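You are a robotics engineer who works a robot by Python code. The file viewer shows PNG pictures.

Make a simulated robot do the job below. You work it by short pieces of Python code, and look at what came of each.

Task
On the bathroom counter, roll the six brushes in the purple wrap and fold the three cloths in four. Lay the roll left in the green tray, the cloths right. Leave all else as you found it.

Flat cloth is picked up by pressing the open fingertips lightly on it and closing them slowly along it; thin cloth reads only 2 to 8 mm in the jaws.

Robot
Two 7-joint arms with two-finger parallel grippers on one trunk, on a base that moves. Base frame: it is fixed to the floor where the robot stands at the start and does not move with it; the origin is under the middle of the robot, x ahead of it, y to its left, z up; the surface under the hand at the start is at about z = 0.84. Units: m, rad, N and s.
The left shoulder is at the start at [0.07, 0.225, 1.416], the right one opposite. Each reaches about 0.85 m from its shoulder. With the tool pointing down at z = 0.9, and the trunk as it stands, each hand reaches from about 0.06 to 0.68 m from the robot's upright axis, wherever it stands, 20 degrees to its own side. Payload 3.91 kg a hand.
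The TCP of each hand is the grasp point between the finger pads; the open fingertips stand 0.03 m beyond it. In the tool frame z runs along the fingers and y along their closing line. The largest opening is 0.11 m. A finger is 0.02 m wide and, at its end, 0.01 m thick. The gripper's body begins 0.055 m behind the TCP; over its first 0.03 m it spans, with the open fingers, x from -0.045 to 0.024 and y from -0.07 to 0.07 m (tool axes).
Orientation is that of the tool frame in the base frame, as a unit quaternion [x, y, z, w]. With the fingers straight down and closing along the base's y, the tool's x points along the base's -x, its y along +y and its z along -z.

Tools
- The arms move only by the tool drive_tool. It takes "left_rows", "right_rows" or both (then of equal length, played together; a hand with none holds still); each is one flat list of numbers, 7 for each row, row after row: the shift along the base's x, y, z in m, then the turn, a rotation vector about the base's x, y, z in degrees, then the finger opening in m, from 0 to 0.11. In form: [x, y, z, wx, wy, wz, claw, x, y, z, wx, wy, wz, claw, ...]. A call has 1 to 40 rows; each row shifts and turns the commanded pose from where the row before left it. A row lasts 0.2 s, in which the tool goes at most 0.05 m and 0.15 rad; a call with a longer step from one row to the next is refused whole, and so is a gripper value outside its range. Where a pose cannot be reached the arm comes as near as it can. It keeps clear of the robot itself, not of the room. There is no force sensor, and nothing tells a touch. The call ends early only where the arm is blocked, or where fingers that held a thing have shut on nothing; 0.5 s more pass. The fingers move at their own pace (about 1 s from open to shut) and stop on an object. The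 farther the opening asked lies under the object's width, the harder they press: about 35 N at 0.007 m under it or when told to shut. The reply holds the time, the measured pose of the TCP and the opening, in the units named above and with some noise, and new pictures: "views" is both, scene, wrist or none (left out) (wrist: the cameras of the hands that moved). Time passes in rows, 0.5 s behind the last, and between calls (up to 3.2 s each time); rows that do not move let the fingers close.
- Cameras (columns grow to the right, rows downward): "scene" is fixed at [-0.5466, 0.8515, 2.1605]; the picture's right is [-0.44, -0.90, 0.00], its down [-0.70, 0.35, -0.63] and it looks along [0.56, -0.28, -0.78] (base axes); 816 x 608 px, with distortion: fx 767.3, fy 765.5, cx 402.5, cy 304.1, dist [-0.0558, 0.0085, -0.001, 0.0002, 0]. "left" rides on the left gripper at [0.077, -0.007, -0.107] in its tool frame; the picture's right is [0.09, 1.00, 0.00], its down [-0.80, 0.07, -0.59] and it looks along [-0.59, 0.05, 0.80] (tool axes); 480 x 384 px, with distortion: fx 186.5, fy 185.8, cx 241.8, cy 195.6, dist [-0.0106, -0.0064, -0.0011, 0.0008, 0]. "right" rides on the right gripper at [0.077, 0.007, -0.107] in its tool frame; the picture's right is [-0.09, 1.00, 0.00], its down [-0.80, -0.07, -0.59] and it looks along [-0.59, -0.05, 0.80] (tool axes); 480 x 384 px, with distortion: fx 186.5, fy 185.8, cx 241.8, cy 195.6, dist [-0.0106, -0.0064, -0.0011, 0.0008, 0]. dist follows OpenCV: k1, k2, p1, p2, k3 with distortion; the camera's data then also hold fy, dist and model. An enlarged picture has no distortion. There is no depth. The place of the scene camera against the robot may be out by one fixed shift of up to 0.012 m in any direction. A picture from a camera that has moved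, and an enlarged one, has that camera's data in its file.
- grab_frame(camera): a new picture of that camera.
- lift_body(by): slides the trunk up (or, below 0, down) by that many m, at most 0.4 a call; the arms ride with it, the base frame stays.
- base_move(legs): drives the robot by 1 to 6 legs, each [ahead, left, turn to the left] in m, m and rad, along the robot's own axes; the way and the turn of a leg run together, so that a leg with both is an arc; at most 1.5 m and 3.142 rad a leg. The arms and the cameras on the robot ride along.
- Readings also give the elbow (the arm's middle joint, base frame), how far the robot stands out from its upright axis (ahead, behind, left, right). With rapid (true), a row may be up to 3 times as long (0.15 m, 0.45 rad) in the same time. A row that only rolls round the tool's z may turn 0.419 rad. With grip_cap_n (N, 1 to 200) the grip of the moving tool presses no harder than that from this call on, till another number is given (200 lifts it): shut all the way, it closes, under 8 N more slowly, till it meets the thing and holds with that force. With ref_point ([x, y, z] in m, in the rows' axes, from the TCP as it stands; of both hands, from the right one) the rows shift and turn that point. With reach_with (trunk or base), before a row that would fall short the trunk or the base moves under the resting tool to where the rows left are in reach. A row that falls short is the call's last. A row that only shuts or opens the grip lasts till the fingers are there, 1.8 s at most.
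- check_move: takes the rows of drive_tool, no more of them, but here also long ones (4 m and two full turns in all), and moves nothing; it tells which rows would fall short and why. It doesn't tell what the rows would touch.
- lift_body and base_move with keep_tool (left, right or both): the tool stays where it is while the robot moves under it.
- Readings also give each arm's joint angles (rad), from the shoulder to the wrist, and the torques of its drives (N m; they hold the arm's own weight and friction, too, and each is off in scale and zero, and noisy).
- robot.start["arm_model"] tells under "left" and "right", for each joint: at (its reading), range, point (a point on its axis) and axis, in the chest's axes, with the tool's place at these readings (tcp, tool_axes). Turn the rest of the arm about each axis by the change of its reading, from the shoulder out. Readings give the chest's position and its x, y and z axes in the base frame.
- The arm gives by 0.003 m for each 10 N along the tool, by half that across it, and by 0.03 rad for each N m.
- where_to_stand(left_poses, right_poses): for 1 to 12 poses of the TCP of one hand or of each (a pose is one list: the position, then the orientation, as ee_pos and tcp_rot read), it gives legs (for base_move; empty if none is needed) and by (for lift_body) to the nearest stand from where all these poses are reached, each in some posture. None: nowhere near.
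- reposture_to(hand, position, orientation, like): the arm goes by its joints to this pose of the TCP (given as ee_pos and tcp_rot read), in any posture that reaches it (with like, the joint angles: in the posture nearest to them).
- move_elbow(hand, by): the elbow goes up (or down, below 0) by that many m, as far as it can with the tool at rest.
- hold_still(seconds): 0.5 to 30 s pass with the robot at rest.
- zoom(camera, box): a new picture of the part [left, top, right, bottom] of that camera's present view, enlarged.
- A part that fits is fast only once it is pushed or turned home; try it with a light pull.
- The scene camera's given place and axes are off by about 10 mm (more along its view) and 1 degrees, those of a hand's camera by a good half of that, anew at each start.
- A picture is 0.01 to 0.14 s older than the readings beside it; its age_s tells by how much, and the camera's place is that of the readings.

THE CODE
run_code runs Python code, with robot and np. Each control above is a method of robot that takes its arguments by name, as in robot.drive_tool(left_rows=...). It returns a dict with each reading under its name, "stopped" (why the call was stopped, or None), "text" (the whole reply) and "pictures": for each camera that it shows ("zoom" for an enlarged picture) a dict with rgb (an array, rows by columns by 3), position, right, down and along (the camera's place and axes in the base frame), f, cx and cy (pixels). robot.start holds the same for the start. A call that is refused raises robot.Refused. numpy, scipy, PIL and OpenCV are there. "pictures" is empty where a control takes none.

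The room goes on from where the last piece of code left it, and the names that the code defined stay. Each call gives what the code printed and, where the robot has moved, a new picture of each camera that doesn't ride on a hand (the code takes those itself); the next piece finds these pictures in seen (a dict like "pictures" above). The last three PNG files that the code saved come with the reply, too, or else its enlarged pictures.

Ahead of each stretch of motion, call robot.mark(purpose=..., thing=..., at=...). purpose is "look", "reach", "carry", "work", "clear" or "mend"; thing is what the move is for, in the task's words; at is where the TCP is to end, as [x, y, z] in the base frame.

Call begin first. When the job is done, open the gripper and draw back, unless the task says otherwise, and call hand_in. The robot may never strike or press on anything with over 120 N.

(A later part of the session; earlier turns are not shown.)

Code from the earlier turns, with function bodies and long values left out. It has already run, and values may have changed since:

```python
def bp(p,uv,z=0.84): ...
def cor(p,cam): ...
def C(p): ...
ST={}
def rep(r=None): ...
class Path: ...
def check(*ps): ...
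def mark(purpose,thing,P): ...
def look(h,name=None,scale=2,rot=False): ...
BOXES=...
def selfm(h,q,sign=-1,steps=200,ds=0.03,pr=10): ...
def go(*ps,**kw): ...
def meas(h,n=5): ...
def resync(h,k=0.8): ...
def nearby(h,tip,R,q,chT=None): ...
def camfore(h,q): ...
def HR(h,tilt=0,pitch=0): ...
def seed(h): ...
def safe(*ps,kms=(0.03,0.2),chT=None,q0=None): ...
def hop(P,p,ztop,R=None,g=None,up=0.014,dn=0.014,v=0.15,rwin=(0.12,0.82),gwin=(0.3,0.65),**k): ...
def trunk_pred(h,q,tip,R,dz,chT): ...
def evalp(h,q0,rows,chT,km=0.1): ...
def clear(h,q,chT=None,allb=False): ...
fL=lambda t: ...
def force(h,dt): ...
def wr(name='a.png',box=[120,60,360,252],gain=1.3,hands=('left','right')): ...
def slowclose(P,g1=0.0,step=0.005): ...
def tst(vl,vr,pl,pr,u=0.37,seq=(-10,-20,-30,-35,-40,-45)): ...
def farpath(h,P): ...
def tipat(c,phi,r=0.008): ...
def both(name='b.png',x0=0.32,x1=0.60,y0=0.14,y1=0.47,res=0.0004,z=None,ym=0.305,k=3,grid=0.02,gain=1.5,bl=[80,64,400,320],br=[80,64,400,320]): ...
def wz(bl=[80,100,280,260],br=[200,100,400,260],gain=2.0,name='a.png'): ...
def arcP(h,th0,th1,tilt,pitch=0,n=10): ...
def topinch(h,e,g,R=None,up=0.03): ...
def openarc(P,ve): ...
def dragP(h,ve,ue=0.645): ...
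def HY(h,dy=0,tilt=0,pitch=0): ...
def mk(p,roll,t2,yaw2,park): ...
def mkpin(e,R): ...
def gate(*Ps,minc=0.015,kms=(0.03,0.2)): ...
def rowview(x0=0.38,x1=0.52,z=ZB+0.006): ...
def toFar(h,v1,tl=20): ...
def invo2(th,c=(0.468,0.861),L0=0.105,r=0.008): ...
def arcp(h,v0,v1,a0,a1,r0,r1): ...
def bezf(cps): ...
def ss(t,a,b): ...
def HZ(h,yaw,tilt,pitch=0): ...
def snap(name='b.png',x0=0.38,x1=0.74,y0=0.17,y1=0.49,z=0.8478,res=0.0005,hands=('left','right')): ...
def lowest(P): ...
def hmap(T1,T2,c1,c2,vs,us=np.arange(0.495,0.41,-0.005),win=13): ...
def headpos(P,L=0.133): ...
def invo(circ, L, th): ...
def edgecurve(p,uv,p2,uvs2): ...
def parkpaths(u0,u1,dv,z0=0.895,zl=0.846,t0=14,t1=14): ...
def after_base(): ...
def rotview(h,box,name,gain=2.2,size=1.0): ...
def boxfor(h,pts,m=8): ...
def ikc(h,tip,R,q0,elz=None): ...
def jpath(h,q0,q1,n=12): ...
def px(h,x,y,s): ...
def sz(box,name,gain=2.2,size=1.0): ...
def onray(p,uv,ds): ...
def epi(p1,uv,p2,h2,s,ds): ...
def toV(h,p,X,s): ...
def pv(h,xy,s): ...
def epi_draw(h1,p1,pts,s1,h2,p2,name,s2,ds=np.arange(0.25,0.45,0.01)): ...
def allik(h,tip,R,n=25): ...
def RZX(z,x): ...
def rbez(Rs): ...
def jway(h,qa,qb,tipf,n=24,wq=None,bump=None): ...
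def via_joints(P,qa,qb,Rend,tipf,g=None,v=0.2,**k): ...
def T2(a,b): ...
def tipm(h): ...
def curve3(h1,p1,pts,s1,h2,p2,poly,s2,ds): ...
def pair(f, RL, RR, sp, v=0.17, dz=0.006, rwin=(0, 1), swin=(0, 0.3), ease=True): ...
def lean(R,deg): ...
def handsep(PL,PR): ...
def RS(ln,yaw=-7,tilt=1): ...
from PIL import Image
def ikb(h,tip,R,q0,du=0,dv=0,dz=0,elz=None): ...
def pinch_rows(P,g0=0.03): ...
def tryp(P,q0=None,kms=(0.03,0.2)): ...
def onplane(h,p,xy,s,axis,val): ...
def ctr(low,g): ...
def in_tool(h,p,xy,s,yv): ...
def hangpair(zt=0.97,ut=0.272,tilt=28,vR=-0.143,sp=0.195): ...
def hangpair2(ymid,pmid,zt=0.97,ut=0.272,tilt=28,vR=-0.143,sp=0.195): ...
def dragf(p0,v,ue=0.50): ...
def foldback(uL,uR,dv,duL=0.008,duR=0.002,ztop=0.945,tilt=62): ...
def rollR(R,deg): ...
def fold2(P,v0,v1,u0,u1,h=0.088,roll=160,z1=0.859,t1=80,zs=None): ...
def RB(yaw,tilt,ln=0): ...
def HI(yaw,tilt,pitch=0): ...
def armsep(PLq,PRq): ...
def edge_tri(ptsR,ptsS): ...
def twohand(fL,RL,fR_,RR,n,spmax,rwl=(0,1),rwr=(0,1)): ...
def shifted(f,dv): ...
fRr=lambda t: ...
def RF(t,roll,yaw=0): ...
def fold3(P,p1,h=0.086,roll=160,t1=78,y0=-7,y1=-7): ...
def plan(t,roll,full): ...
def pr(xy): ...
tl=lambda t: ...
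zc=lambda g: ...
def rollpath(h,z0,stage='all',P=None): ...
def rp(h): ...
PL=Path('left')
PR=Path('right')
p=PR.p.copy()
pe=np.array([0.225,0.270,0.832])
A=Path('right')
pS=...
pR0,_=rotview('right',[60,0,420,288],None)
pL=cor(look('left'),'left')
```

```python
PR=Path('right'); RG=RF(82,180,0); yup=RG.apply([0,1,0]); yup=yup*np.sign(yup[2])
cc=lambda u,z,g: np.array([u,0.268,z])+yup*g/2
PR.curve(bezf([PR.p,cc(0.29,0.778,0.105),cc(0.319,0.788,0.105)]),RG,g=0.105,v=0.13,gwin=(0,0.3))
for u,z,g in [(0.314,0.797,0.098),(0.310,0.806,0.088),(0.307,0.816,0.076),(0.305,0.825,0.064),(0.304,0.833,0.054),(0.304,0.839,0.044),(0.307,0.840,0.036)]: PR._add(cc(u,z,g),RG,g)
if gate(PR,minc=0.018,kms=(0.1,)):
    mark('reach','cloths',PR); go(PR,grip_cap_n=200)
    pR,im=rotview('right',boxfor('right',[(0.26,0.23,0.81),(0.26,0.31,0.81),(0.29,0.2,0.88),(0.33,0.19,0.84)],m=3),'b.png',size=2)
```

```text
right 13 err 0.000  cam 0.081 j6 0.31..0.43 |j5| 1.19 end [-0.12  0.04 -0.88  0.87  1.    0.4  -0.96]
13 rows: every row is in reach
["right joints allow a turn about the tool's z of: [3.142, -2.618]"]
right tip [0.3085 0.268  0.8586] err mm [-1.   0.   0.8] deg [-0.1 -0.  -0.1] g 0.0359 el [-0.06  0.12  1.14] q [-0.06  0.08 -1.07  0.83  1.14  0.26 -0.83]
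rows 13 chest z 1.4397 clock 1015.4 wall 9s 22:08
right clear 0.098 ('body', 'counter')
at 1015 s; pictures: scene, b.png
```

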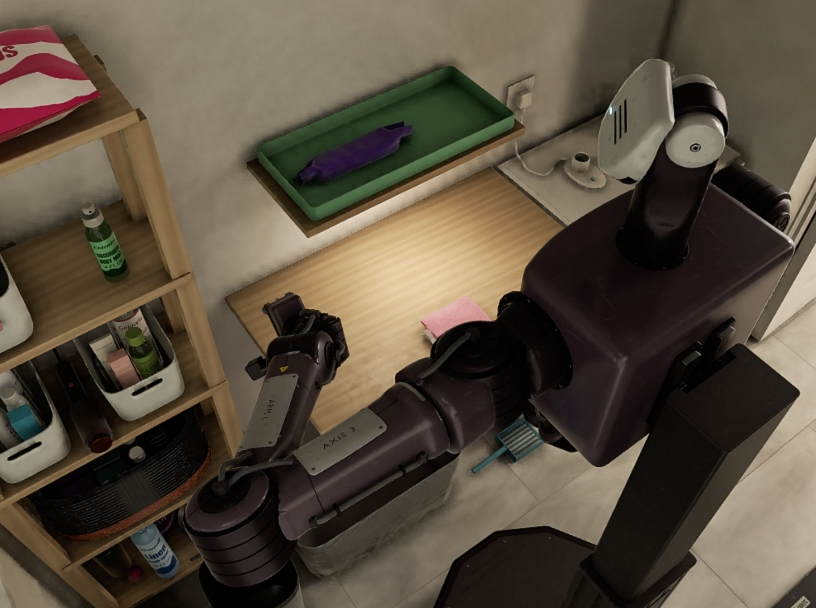

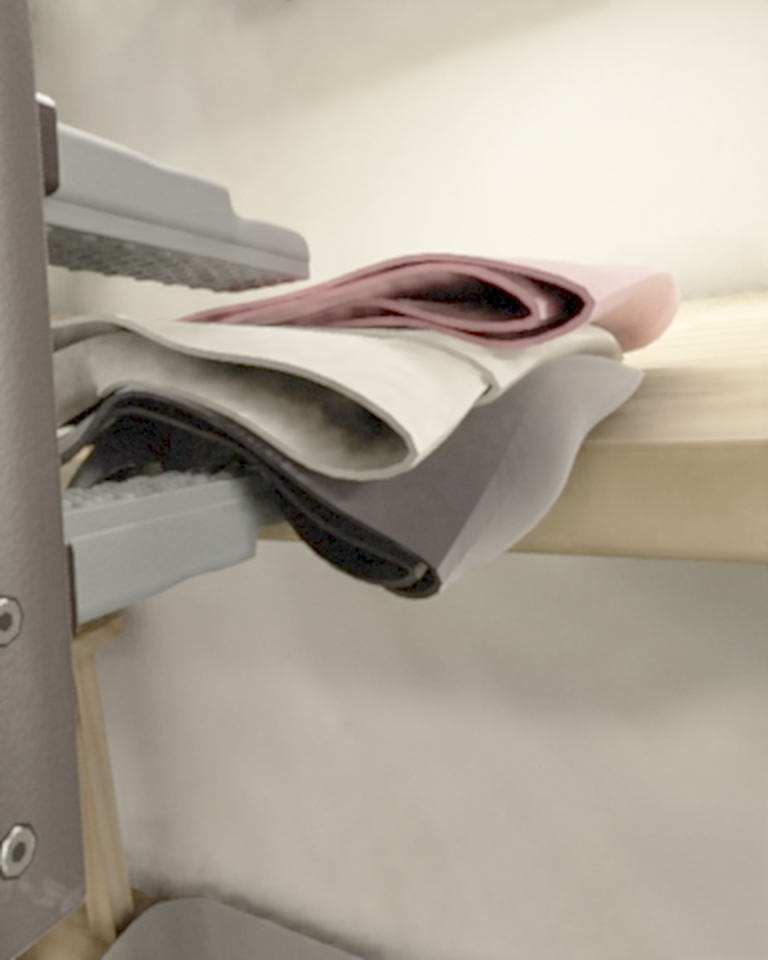

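```python
print([np.round(onplane('right',pR,xy,2,1,v),3) for xy,v in [((180,320),0.278),((250,310),0.258),((308,278),0.258)]])
PR=Path('right')
for u,z,g in [(0.309,0.841,0.028),(0.3095,0.841,0.02),(0.3095,0.841,0.014)]: PR._add(cc(u,z,g),RG,g)
PR.hold(2,0.0)
mark('reach','cloths',PR); go(PR,grip_cap_n=15)
pR,im=rotview('right',boxfor('right',[(0.26,0.23,0.81),(0.26,0.31,0.81),(0.29,0.2,0.88),(0.33,0.19,0.84)],m=3),'c.png',size=1.5)
if ST['right_grip_width']>0.008:
    PR=Path('right'); p0=PR.p.copy()
    PR.curve(bezf([p0,p0+[0.0,0,0.04],p0+[0.045,-0.02,0.09],p0+[0.05,-0.07,0.17]]),RF(76,180,0),v=0.15)
    if gate(PR,minc=0.012,kms=(0.1,)):
        mark('carry','cloths',PR); go(PR,grip_cap_n=15)
    pS=sz(boxfor('scene',[(0.29,0.11,0.88),(0.43,0.11,1.03),(0.29,0.30,0.88),(0.43,0.30,1.03)],m=6),'a.png')
    pR,im=rotview('right',[60,0,420,288],'b.png',size=1.6)
```

```text
[array([0.291, 0.278, 0.874]), array([0.285, 0.258, 0.873]), array([0.309, 0.258, 0.878])]
["right joints allow a turn about the tool's z of: [2.967, -2.618]"]
right tip [0.3096 0.2677 0.8487] err mm [-0.9 -0.3  0.7] deg [-0.  -0.1 -0. ] g 0.0117 el [-0.06  0.14  1.14] q [-0.04  0.03 -1.04  0.72  1.14  0.32 -0.79]
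rows 5 chest z 1.4397 clock 1021.5 wall 47s 22:09
right clear 0.094 ('body', 'counter')
right 8 err 0.000  cam 0.081 j6 -0.25..0.25 |j5| 1.11 end [-0.13  0.6  -0.96  1.81  0.93 -0.25 -1.16]
8 rows: every row is in reach
["right joints allow a turn about the tool's z of: [4.712, -2.094]"]
right tip [0.3604 0.1981 1.0189] err mm [-0.1  0.1  0.9] deg [ 0.2 -0.1 -0.1] g 0.0114 el [-0.06 -0.04  1.19] q [-0.06  0.65 -1.06  1.81  1.01 -0.28 -1.12]
rows 8 chest z 1.4393 clock 1024.2 wall 13s 22:09
right clear 0.144 ('body', 'counter')
at 1025 s; pictures: scene, c.png, a.png, b.png
```

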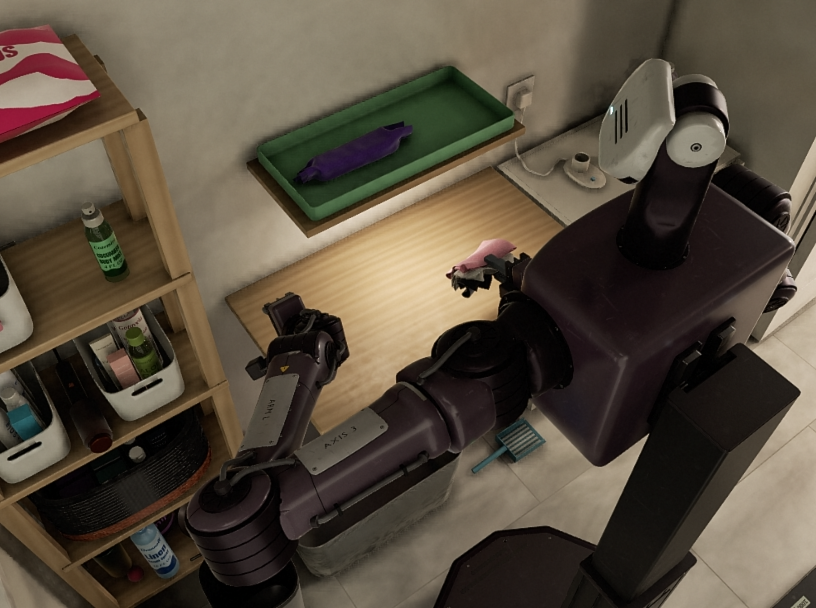

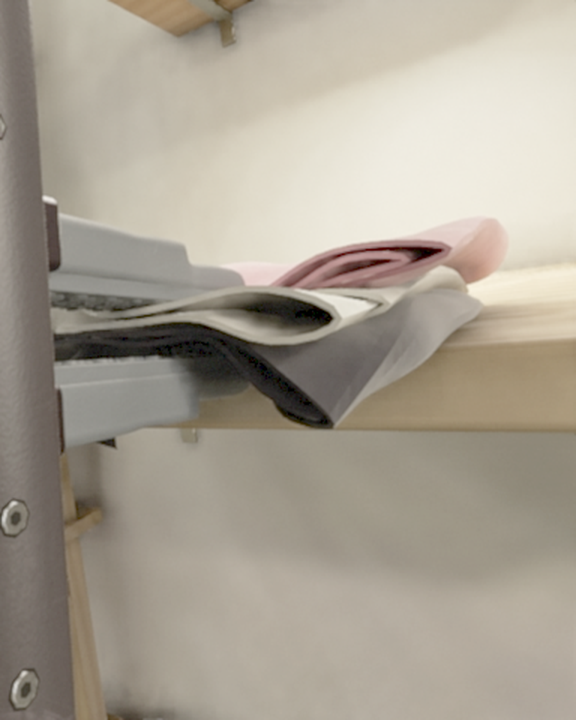

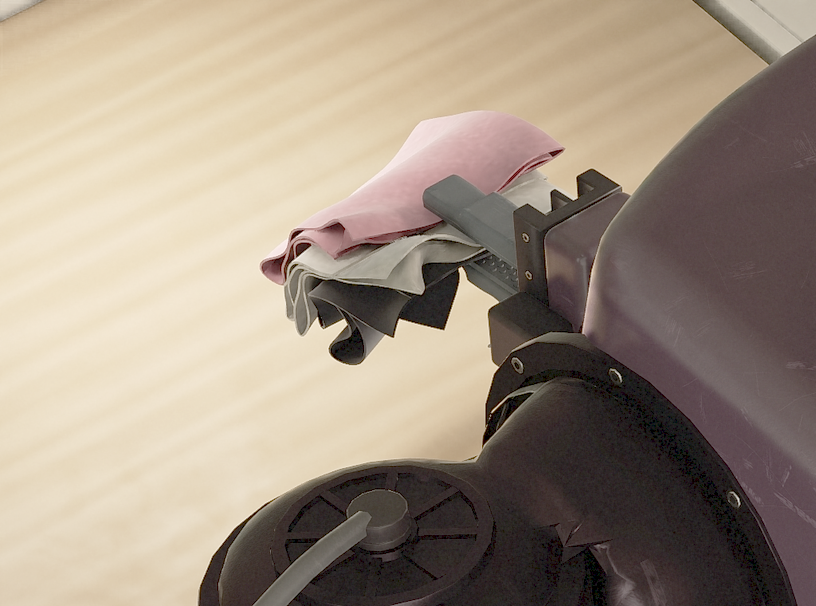

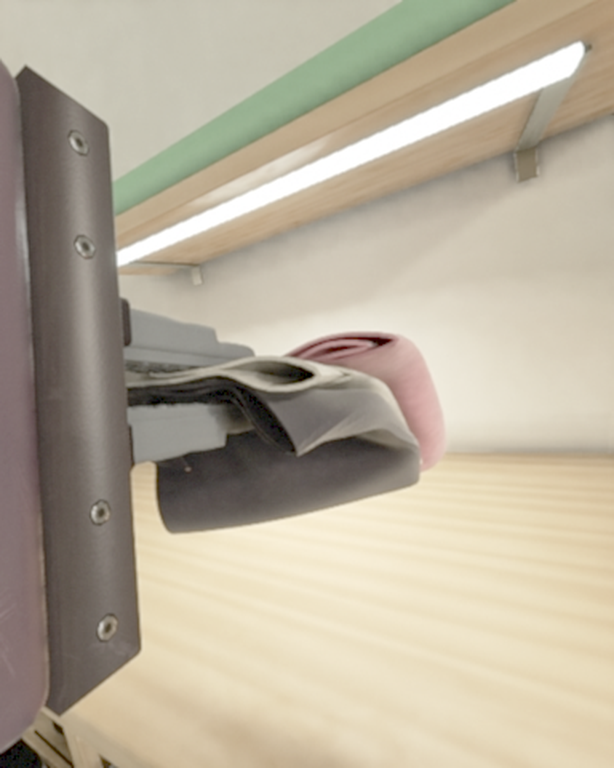

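```python
BOX0=dict(BOXES)
BOXES['shelf']=([0.498,-0.005,1.148],[0.76,0.516,1.171]); BOXES['rim']=([0.524,0.007,1.17],[0.536,0.49,1.204]); BOXES['rim2']=([0.524,0.007,1.17],[0.74,0.018,1.204])
VT=0.103
def over():
    PR=Path('right'); p=PR.p.copy()
    tl=lambda t: np.interp(t,[0,0.6,1],[76,74,66])
    PR.curve(bezf([p,[0.37,0.14,1.22],[0.34,VT,1.38],[0.60,VT,1.36],[0.678,VT,1.285]]),v=0.17,fR=lambda t:RF(tl(t),180,0))
    return PR
def lay(PR):
    tl=lambda t: np.interp(t,[0,0.25,0.6,1],[66,60,48,47])
    PR.curve(bezf([PR.p,[0.69,VT,1.235],[0.62,VT,1.228],[0.585,VT,1.212],[0.596,VT,1.192]]),v=0.08,fR=lambda t:RF(tl(t),180,0)); return PR
PR=over(); print([np.round(r[0],2) for r in PR.rows]); A=lay(over()); print([np.round(r[0],3) for r in A.rows[len(PR.rows):]])
gate(A,minc=0.008,kms=(0.1,))
if gate(PR,minc=0.018,kms=(0.1,)):
    mark('carry','cloths',PR); go(PR,grip_cap_n=15)
    pS=sz(boxfor('scene',[(0.52,0.0,1.17),(0.74,0.0,1.32),(0.52,0.25,1.17),(0.74,0.25,1.3)],m=4),'a.png')
    pR,im=rotview('right',[60,0,420,288],'b.png',size=1.6)
```

```text
[array([0.36, 0.19, 1.03]), array([0.36, 0.19, 1.06]), array([0.36, 0.18, 1.09]), array([0.36, 0.17, 1.12]), array([0.37, 0.16, 1.15]), array([0.37, 0.15, 1.19]), array([0.38, 0.14, 1.22]), array([0.39, 0.13, 1.25]), array([0.4 , 0.13, 1.28]), array([0.43, 0.12, 1.3 ]), array([0.45, 0.11, 1.32]), array([0.48, 0.11, 1.33]), array([0.51, 0.11, 1.33]), array([0.55, 0.11, 1.33]), array([0.58, 0.1 , 1.33]), array([0.61, 0.1 , 1.32]), array([0.64, 0.1 , 1.31]), array([0.67, 0.1 , 1.29]), array([0.68, 0.1 , 1.28])]
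[array([0.679, 0.103, 1.278]), array([0.677, 0.103, 1.264]), array([0.669, 0.103, 1.251]), array([0.657, 0.103, 1.241]), array([0.643, 0.103, 1.233]), array([0.629, 0.103, 1.226]), array([0.615, 0.103, 1.219]), array([0.601, 0.103, 1.211]), array([0.594, 0.103, 1.199]), array([0.596, 0.103, 1.192])]
right 29 err 0.000 shel 0.030(body,r29) rim 0.022(body,r24) cam 0.080 j6 -0.97..-0.31 |j5| 0.99 end [ 0.8   0.63 -0.52  1.47 -0.9  -0.89 -0.16]
29 rows: every row is in reach
right 19 err 0.000  cam 0.080 j6 -0.97..-0.31 |j5| 0.99 end [ 0.91  0.6  -0.63  1.36 -0.42 -0.74 -0.48]
19 rows: every row is in reach
["right joints allow a turn about the tool's z of: [2.967, -3.84]"]
right tip [0.6779 0.1025 1.286 ] err mm [-0.1 -0.6  0.9] deg [ 0.2 -0.2  0.1] g 0.0114 el [ 0.15 -0.03  1.3 ] q [ 0.89  0.62 -0.61  1.39 -0.43 -0.75 -0.47]
rows 19 chest z 1.4405 clock 1031.4 wall 23s 22:11
right clear 0.063 ('body', 'rim')
at 1032 s; pictures: scene, a.png, b.png
```

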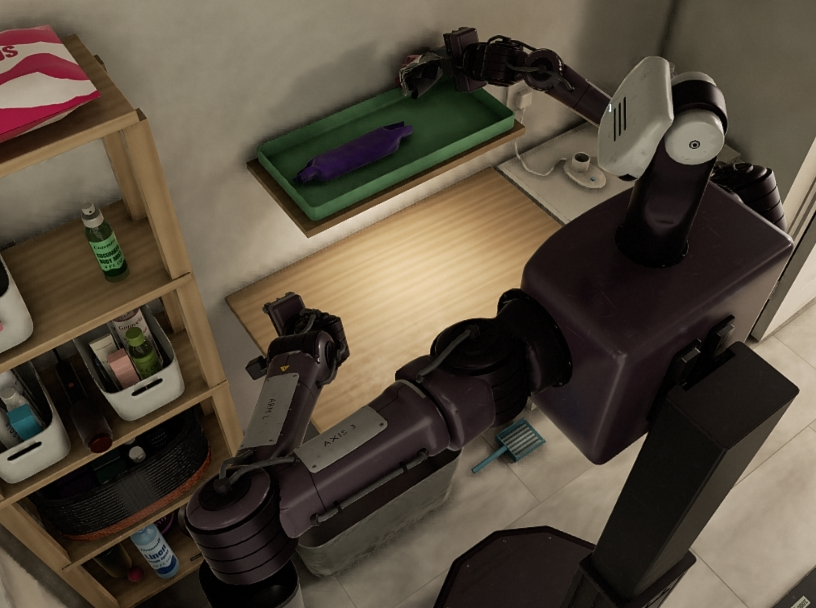

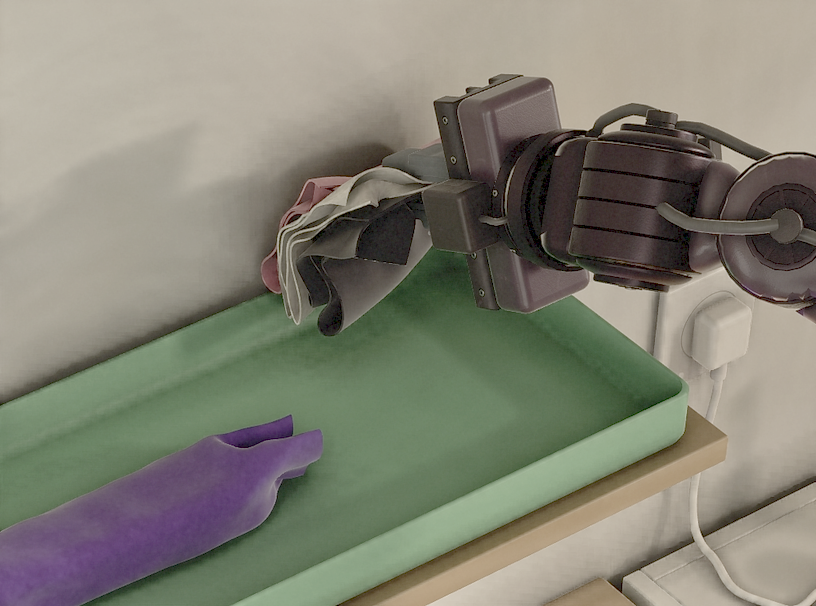

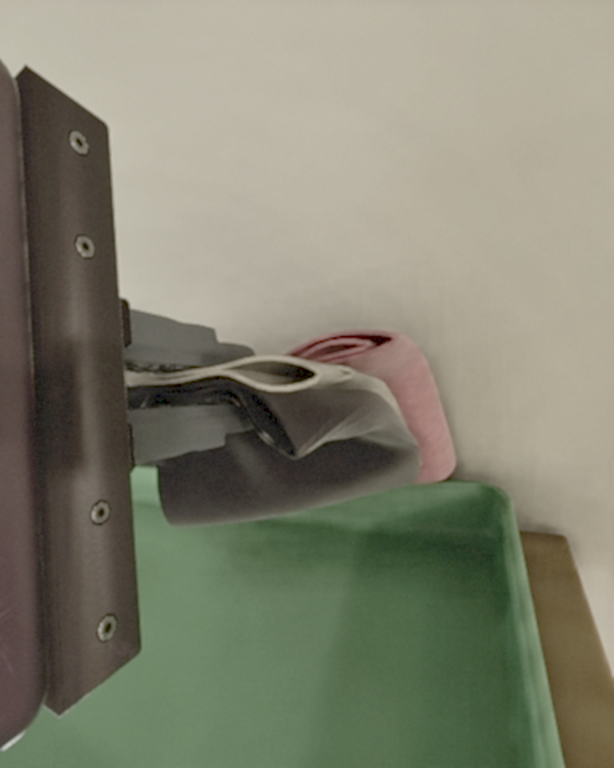

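```python
print('grey far left',T2(('scene',pS,(332,334),1),('right',pR,(172,524),1.6)))
PR=lay(Path('right'))
if gate(PR,minc=0.012,kms=(0.1,)):
    mark('carry','cloths',PR); go(PR,grip_cap_n=15)
    pS=sz(boxfor('scene',[(0.52,0.0,1.17),(0.74,0.0,1.24),(0.52,0.23,1.17),(0.74,0.23,1.22)],m=4),'a.png')
    pR,im=rotview('right',[60,0,420,288],'b.png',size=1.8)
```

```text
grey far left (array([0.66478083, 0.15827614, 1.21666768]), np.float64(3.0))
right 10 err 0.000 shel 0.030(body,r10) rim 0.022(body,r5) cam 0.080 j6 -0.91..-0.75 |j5| 0.94 end [ 0.79  0.64 -0.52  1.48 -0.9  -0.89 -0.16]
10 rows: every row is in reach
["right joints allow a turn about the tool's z of: [4.014, -3.84]"]
right tip [0.5957 0.1025 1.193 ] err mm [-0.3 -0.4  1. ] deg [-0.1 -0.  -0.1] g 0.0112 el [ 0.13 -0.03  1.27] q [ 0.74  0.61 -0.44  1.5  -0.91 -0.92 -0.21]
rows 10 chest z 1.4405 clock 1036.6 wall 16s 22:12
right clear 0.034 ('body', 'shelf')
at 1037 s; pictures: scene, a.png, b.png
```

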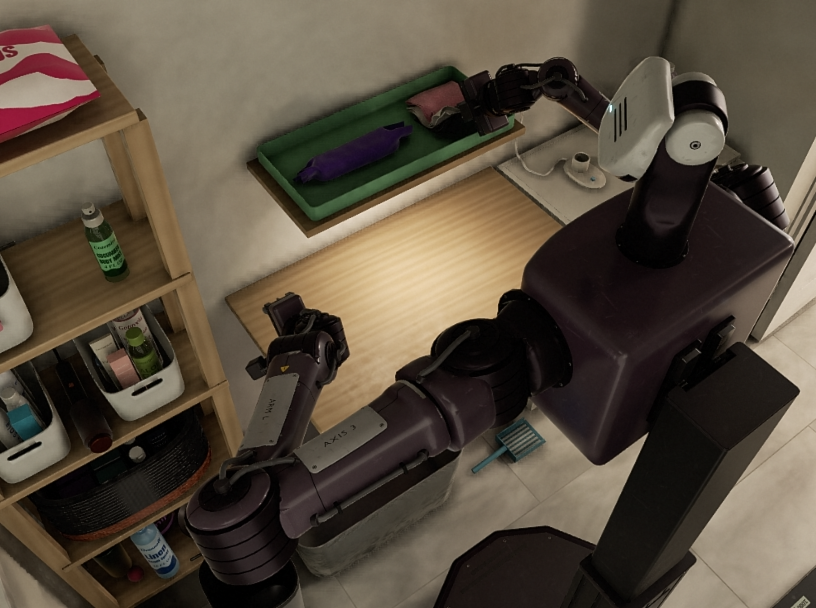

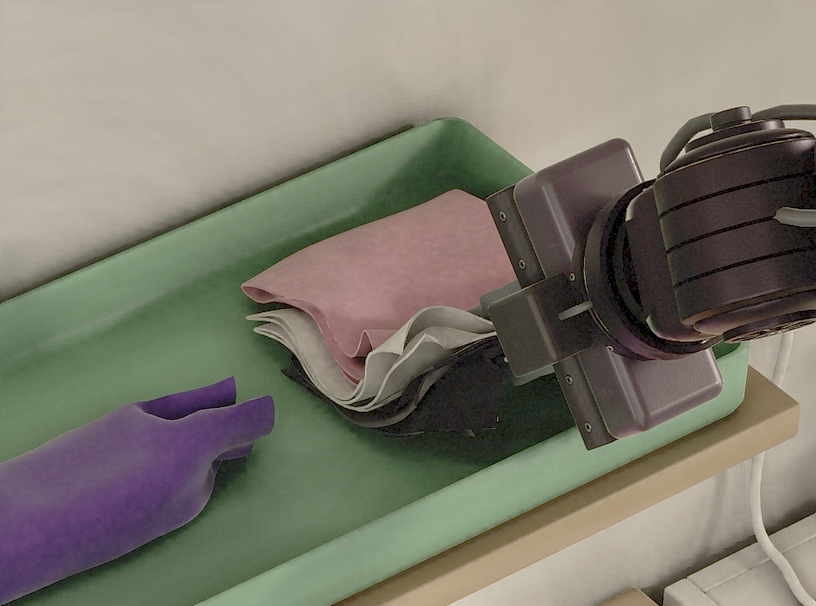

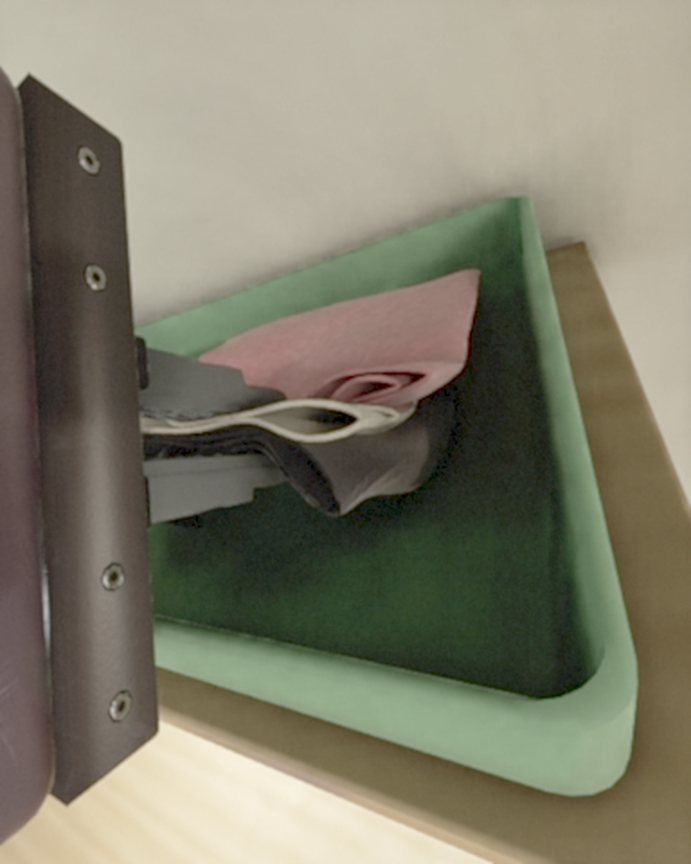

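```python
PR=Path('right'); R1=PR.R; yup=R1.apply([0,1,0]); yup=yup*np.sign(yup[2]); low=PR.p-yup*0.0056; ax=R1.apply([0,0,1])
for g in (0.022,0.034,0.042): PR._add(low+yup*g/2,R1,g)
PR.hold(2); p1=PR.p.copy()
PR.line(p1-ax*0.055+[0,0,-0.003],v=0.07,ease=(True,False)); p2=PR.p.copy()
PR.curve(bezf([p2,p2-ax*0.05,[0.46,0.08,1.31],[0.43,0.05,1.30]]),RF(58,180,0),v=0.18,ease=(False,True))
if gate(PR,minc=0.012,kms=(0.1,)):
    mark('clear','cloths',PR); go(PR,grip_cap_n=200)
    pS=sz(boxfor('scene',[(0.52,0.0,1.17),(0.74,0.0,1.22),(0.52,0.23,1.17),(0.74,0.23,1.22)],m=4),'a.png',gain=2.4)
    pR,im=rotview('right',boxfor('right',[(0.53,0.01,1.17),(0.73,0.01,1.2),(0.53,0.2,1.17),(0.73,0.2,1.2)]),'b.png',size=1.8)
```

```text
right 16 err 0.000 shel 0.033(body,r1) rim 0.028(body,r5) cam 0.080 j6 -0.93..-0.68 |j5| 1.35 end [ 0.3   1.25 -0.04  2.27 -1.07 -0.68  0.41]
16 rows: every row is in reach
["right joints allow a turn about the tool's z of: [2.793, -3.491]"]
right tip [0.4293 0.0492 1.3007] err mm [-0.7 -0.8  0.7] deg [ 0.2  0.1 -0. ] g 0.0422 el [-0.   -0.15  1.34] q [ 0.24  1.18  0.05  2.27 -1.13 -0.69  0.38]
rows 16 chest z 1.4402 clock 1043.4 wall 13s 22:13
right clear 0.215 ('body', 'shelf')
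at 1043 s; pictures: scene, a.png, b.png
```

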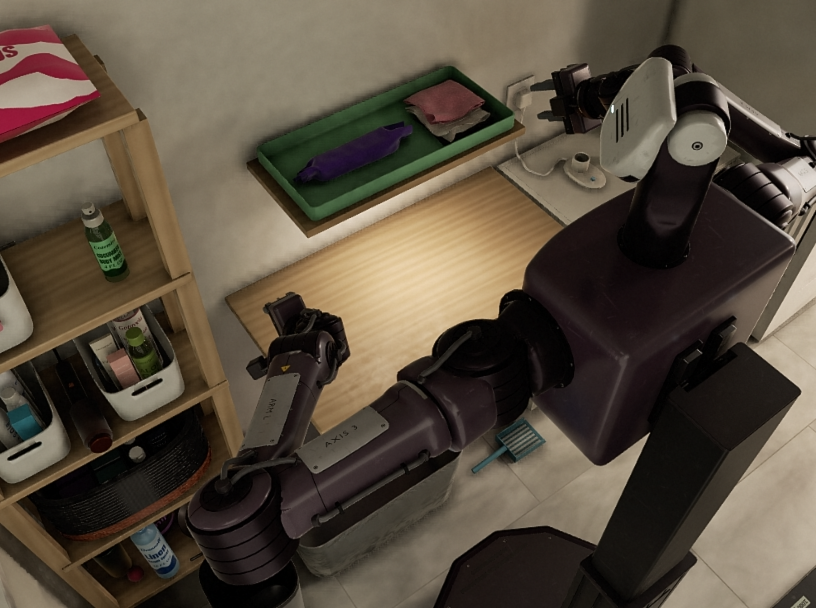

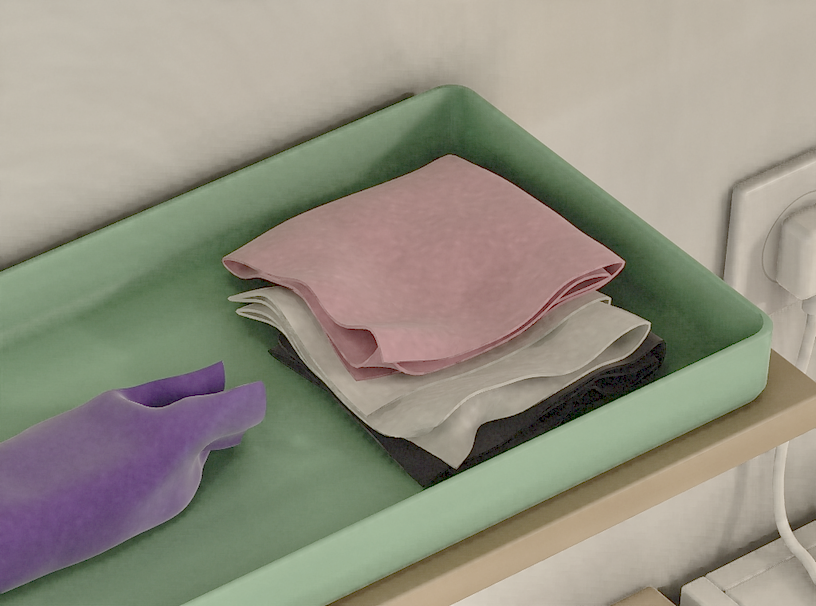

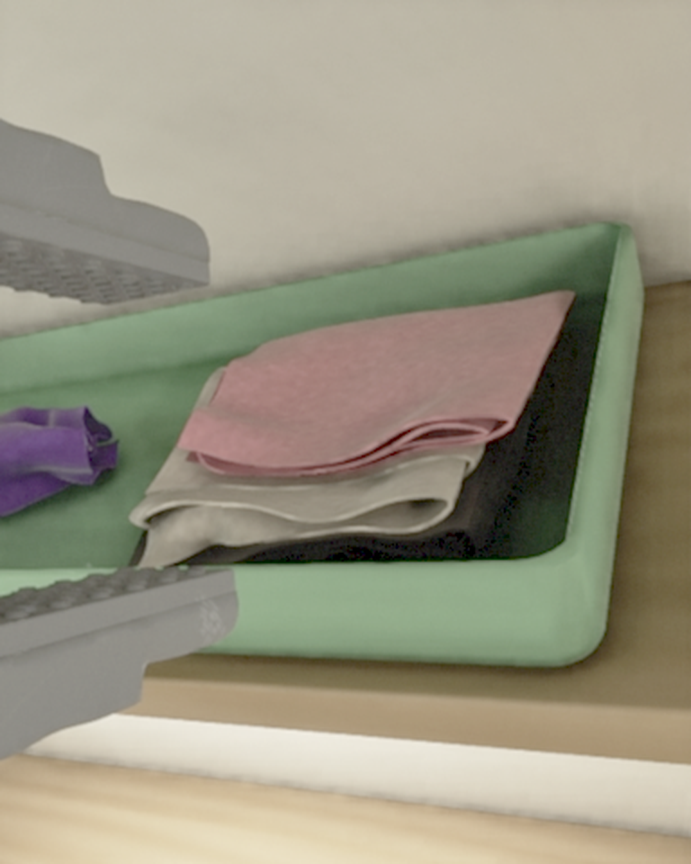

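```python
p0=robot.start['pictures']['scene']['rgb']; p1=look('scene')['rgb']
g=lambda a:(255*(a/255.)**(1/1.6)).astype(np.uint8)
Image.fromarray(np.hstack([g(p0),g(p1)])).save('a.png')
pS=sz(boxfor('scene',[(0.5,0.0,1.17),(0.74,0.0,1.22),(0.5,0.51,1.17),(0.74,0.51,1.22)],m=2),'b.png',gain=2.4)
pS2=sz(boxfor('scene',[(0.56,0.19,1.17),(0.68,0.19,1.21),(0.56,0.48,1.17),(0.68,0.48,1.21)],m=2),'c.png',gain=2.6)
rep()
```

```text
left p [0.3358 0.6586 1.1803] z [ 0.787  0.004 -0.617] y [ 0.62 -0.    0.79] g 0.0455 el [-0.061  0.88   1.438] q [ 1.26  1.64 -1.72  2.37 -0.28 -0.72  0.17]
right p [0.4039 0.0492 1.3166] z [ 0.847  0.001 -0.531] y [-0.53  0.   -0.85] g 0.0422 el [-0.004 -0.149  1.336] q [ 0.24  1.18  0.05  2.27 -1.13 -0.69  0.38]
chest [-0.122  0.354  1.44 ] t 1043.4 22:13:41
at 1043 s; pictures: a.png, b.png, c.png
```

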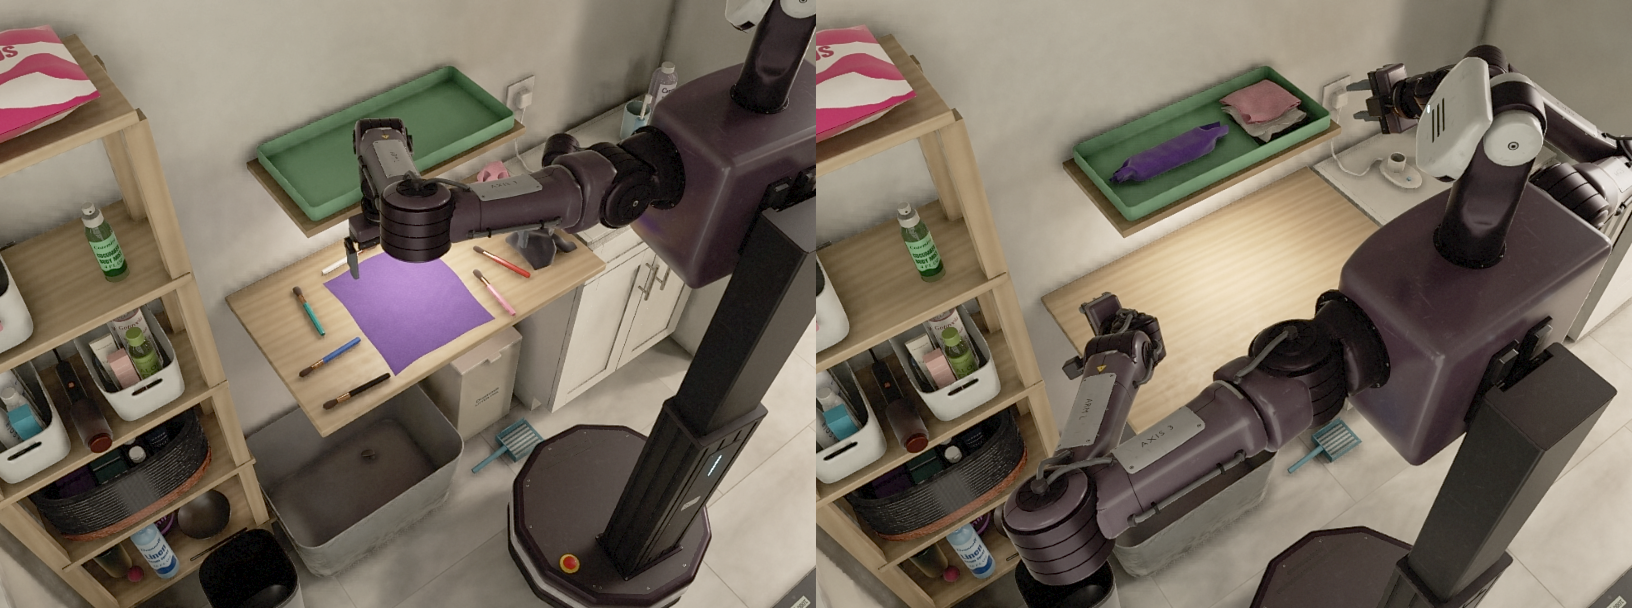

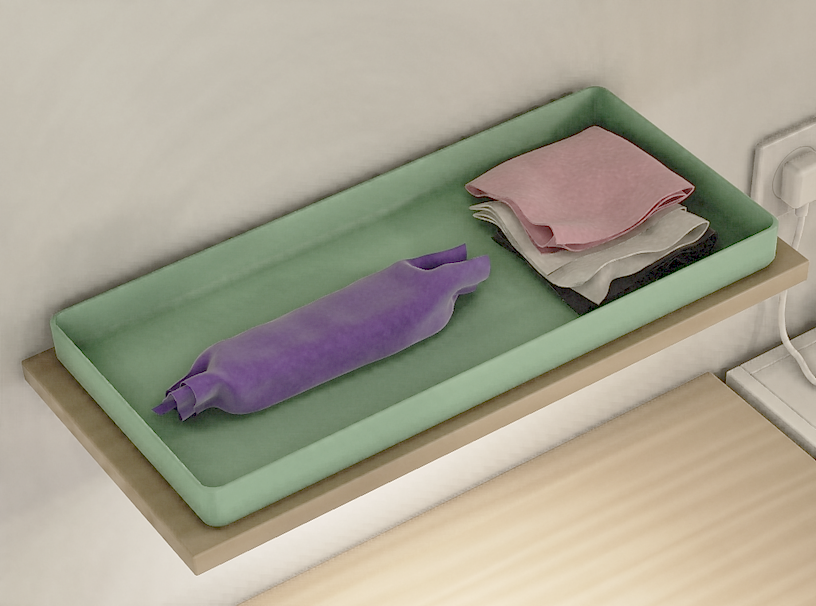

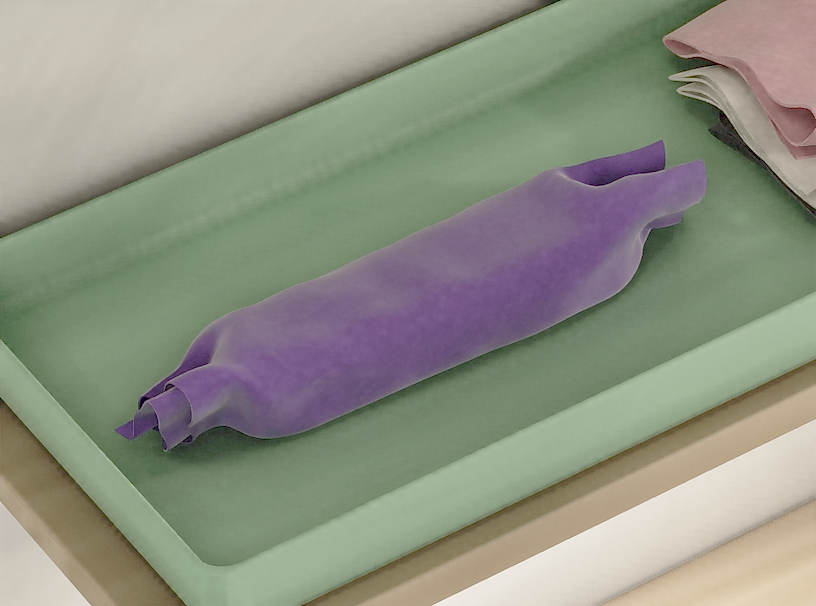

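Request:
hand_in()

```text
Handed in.
```

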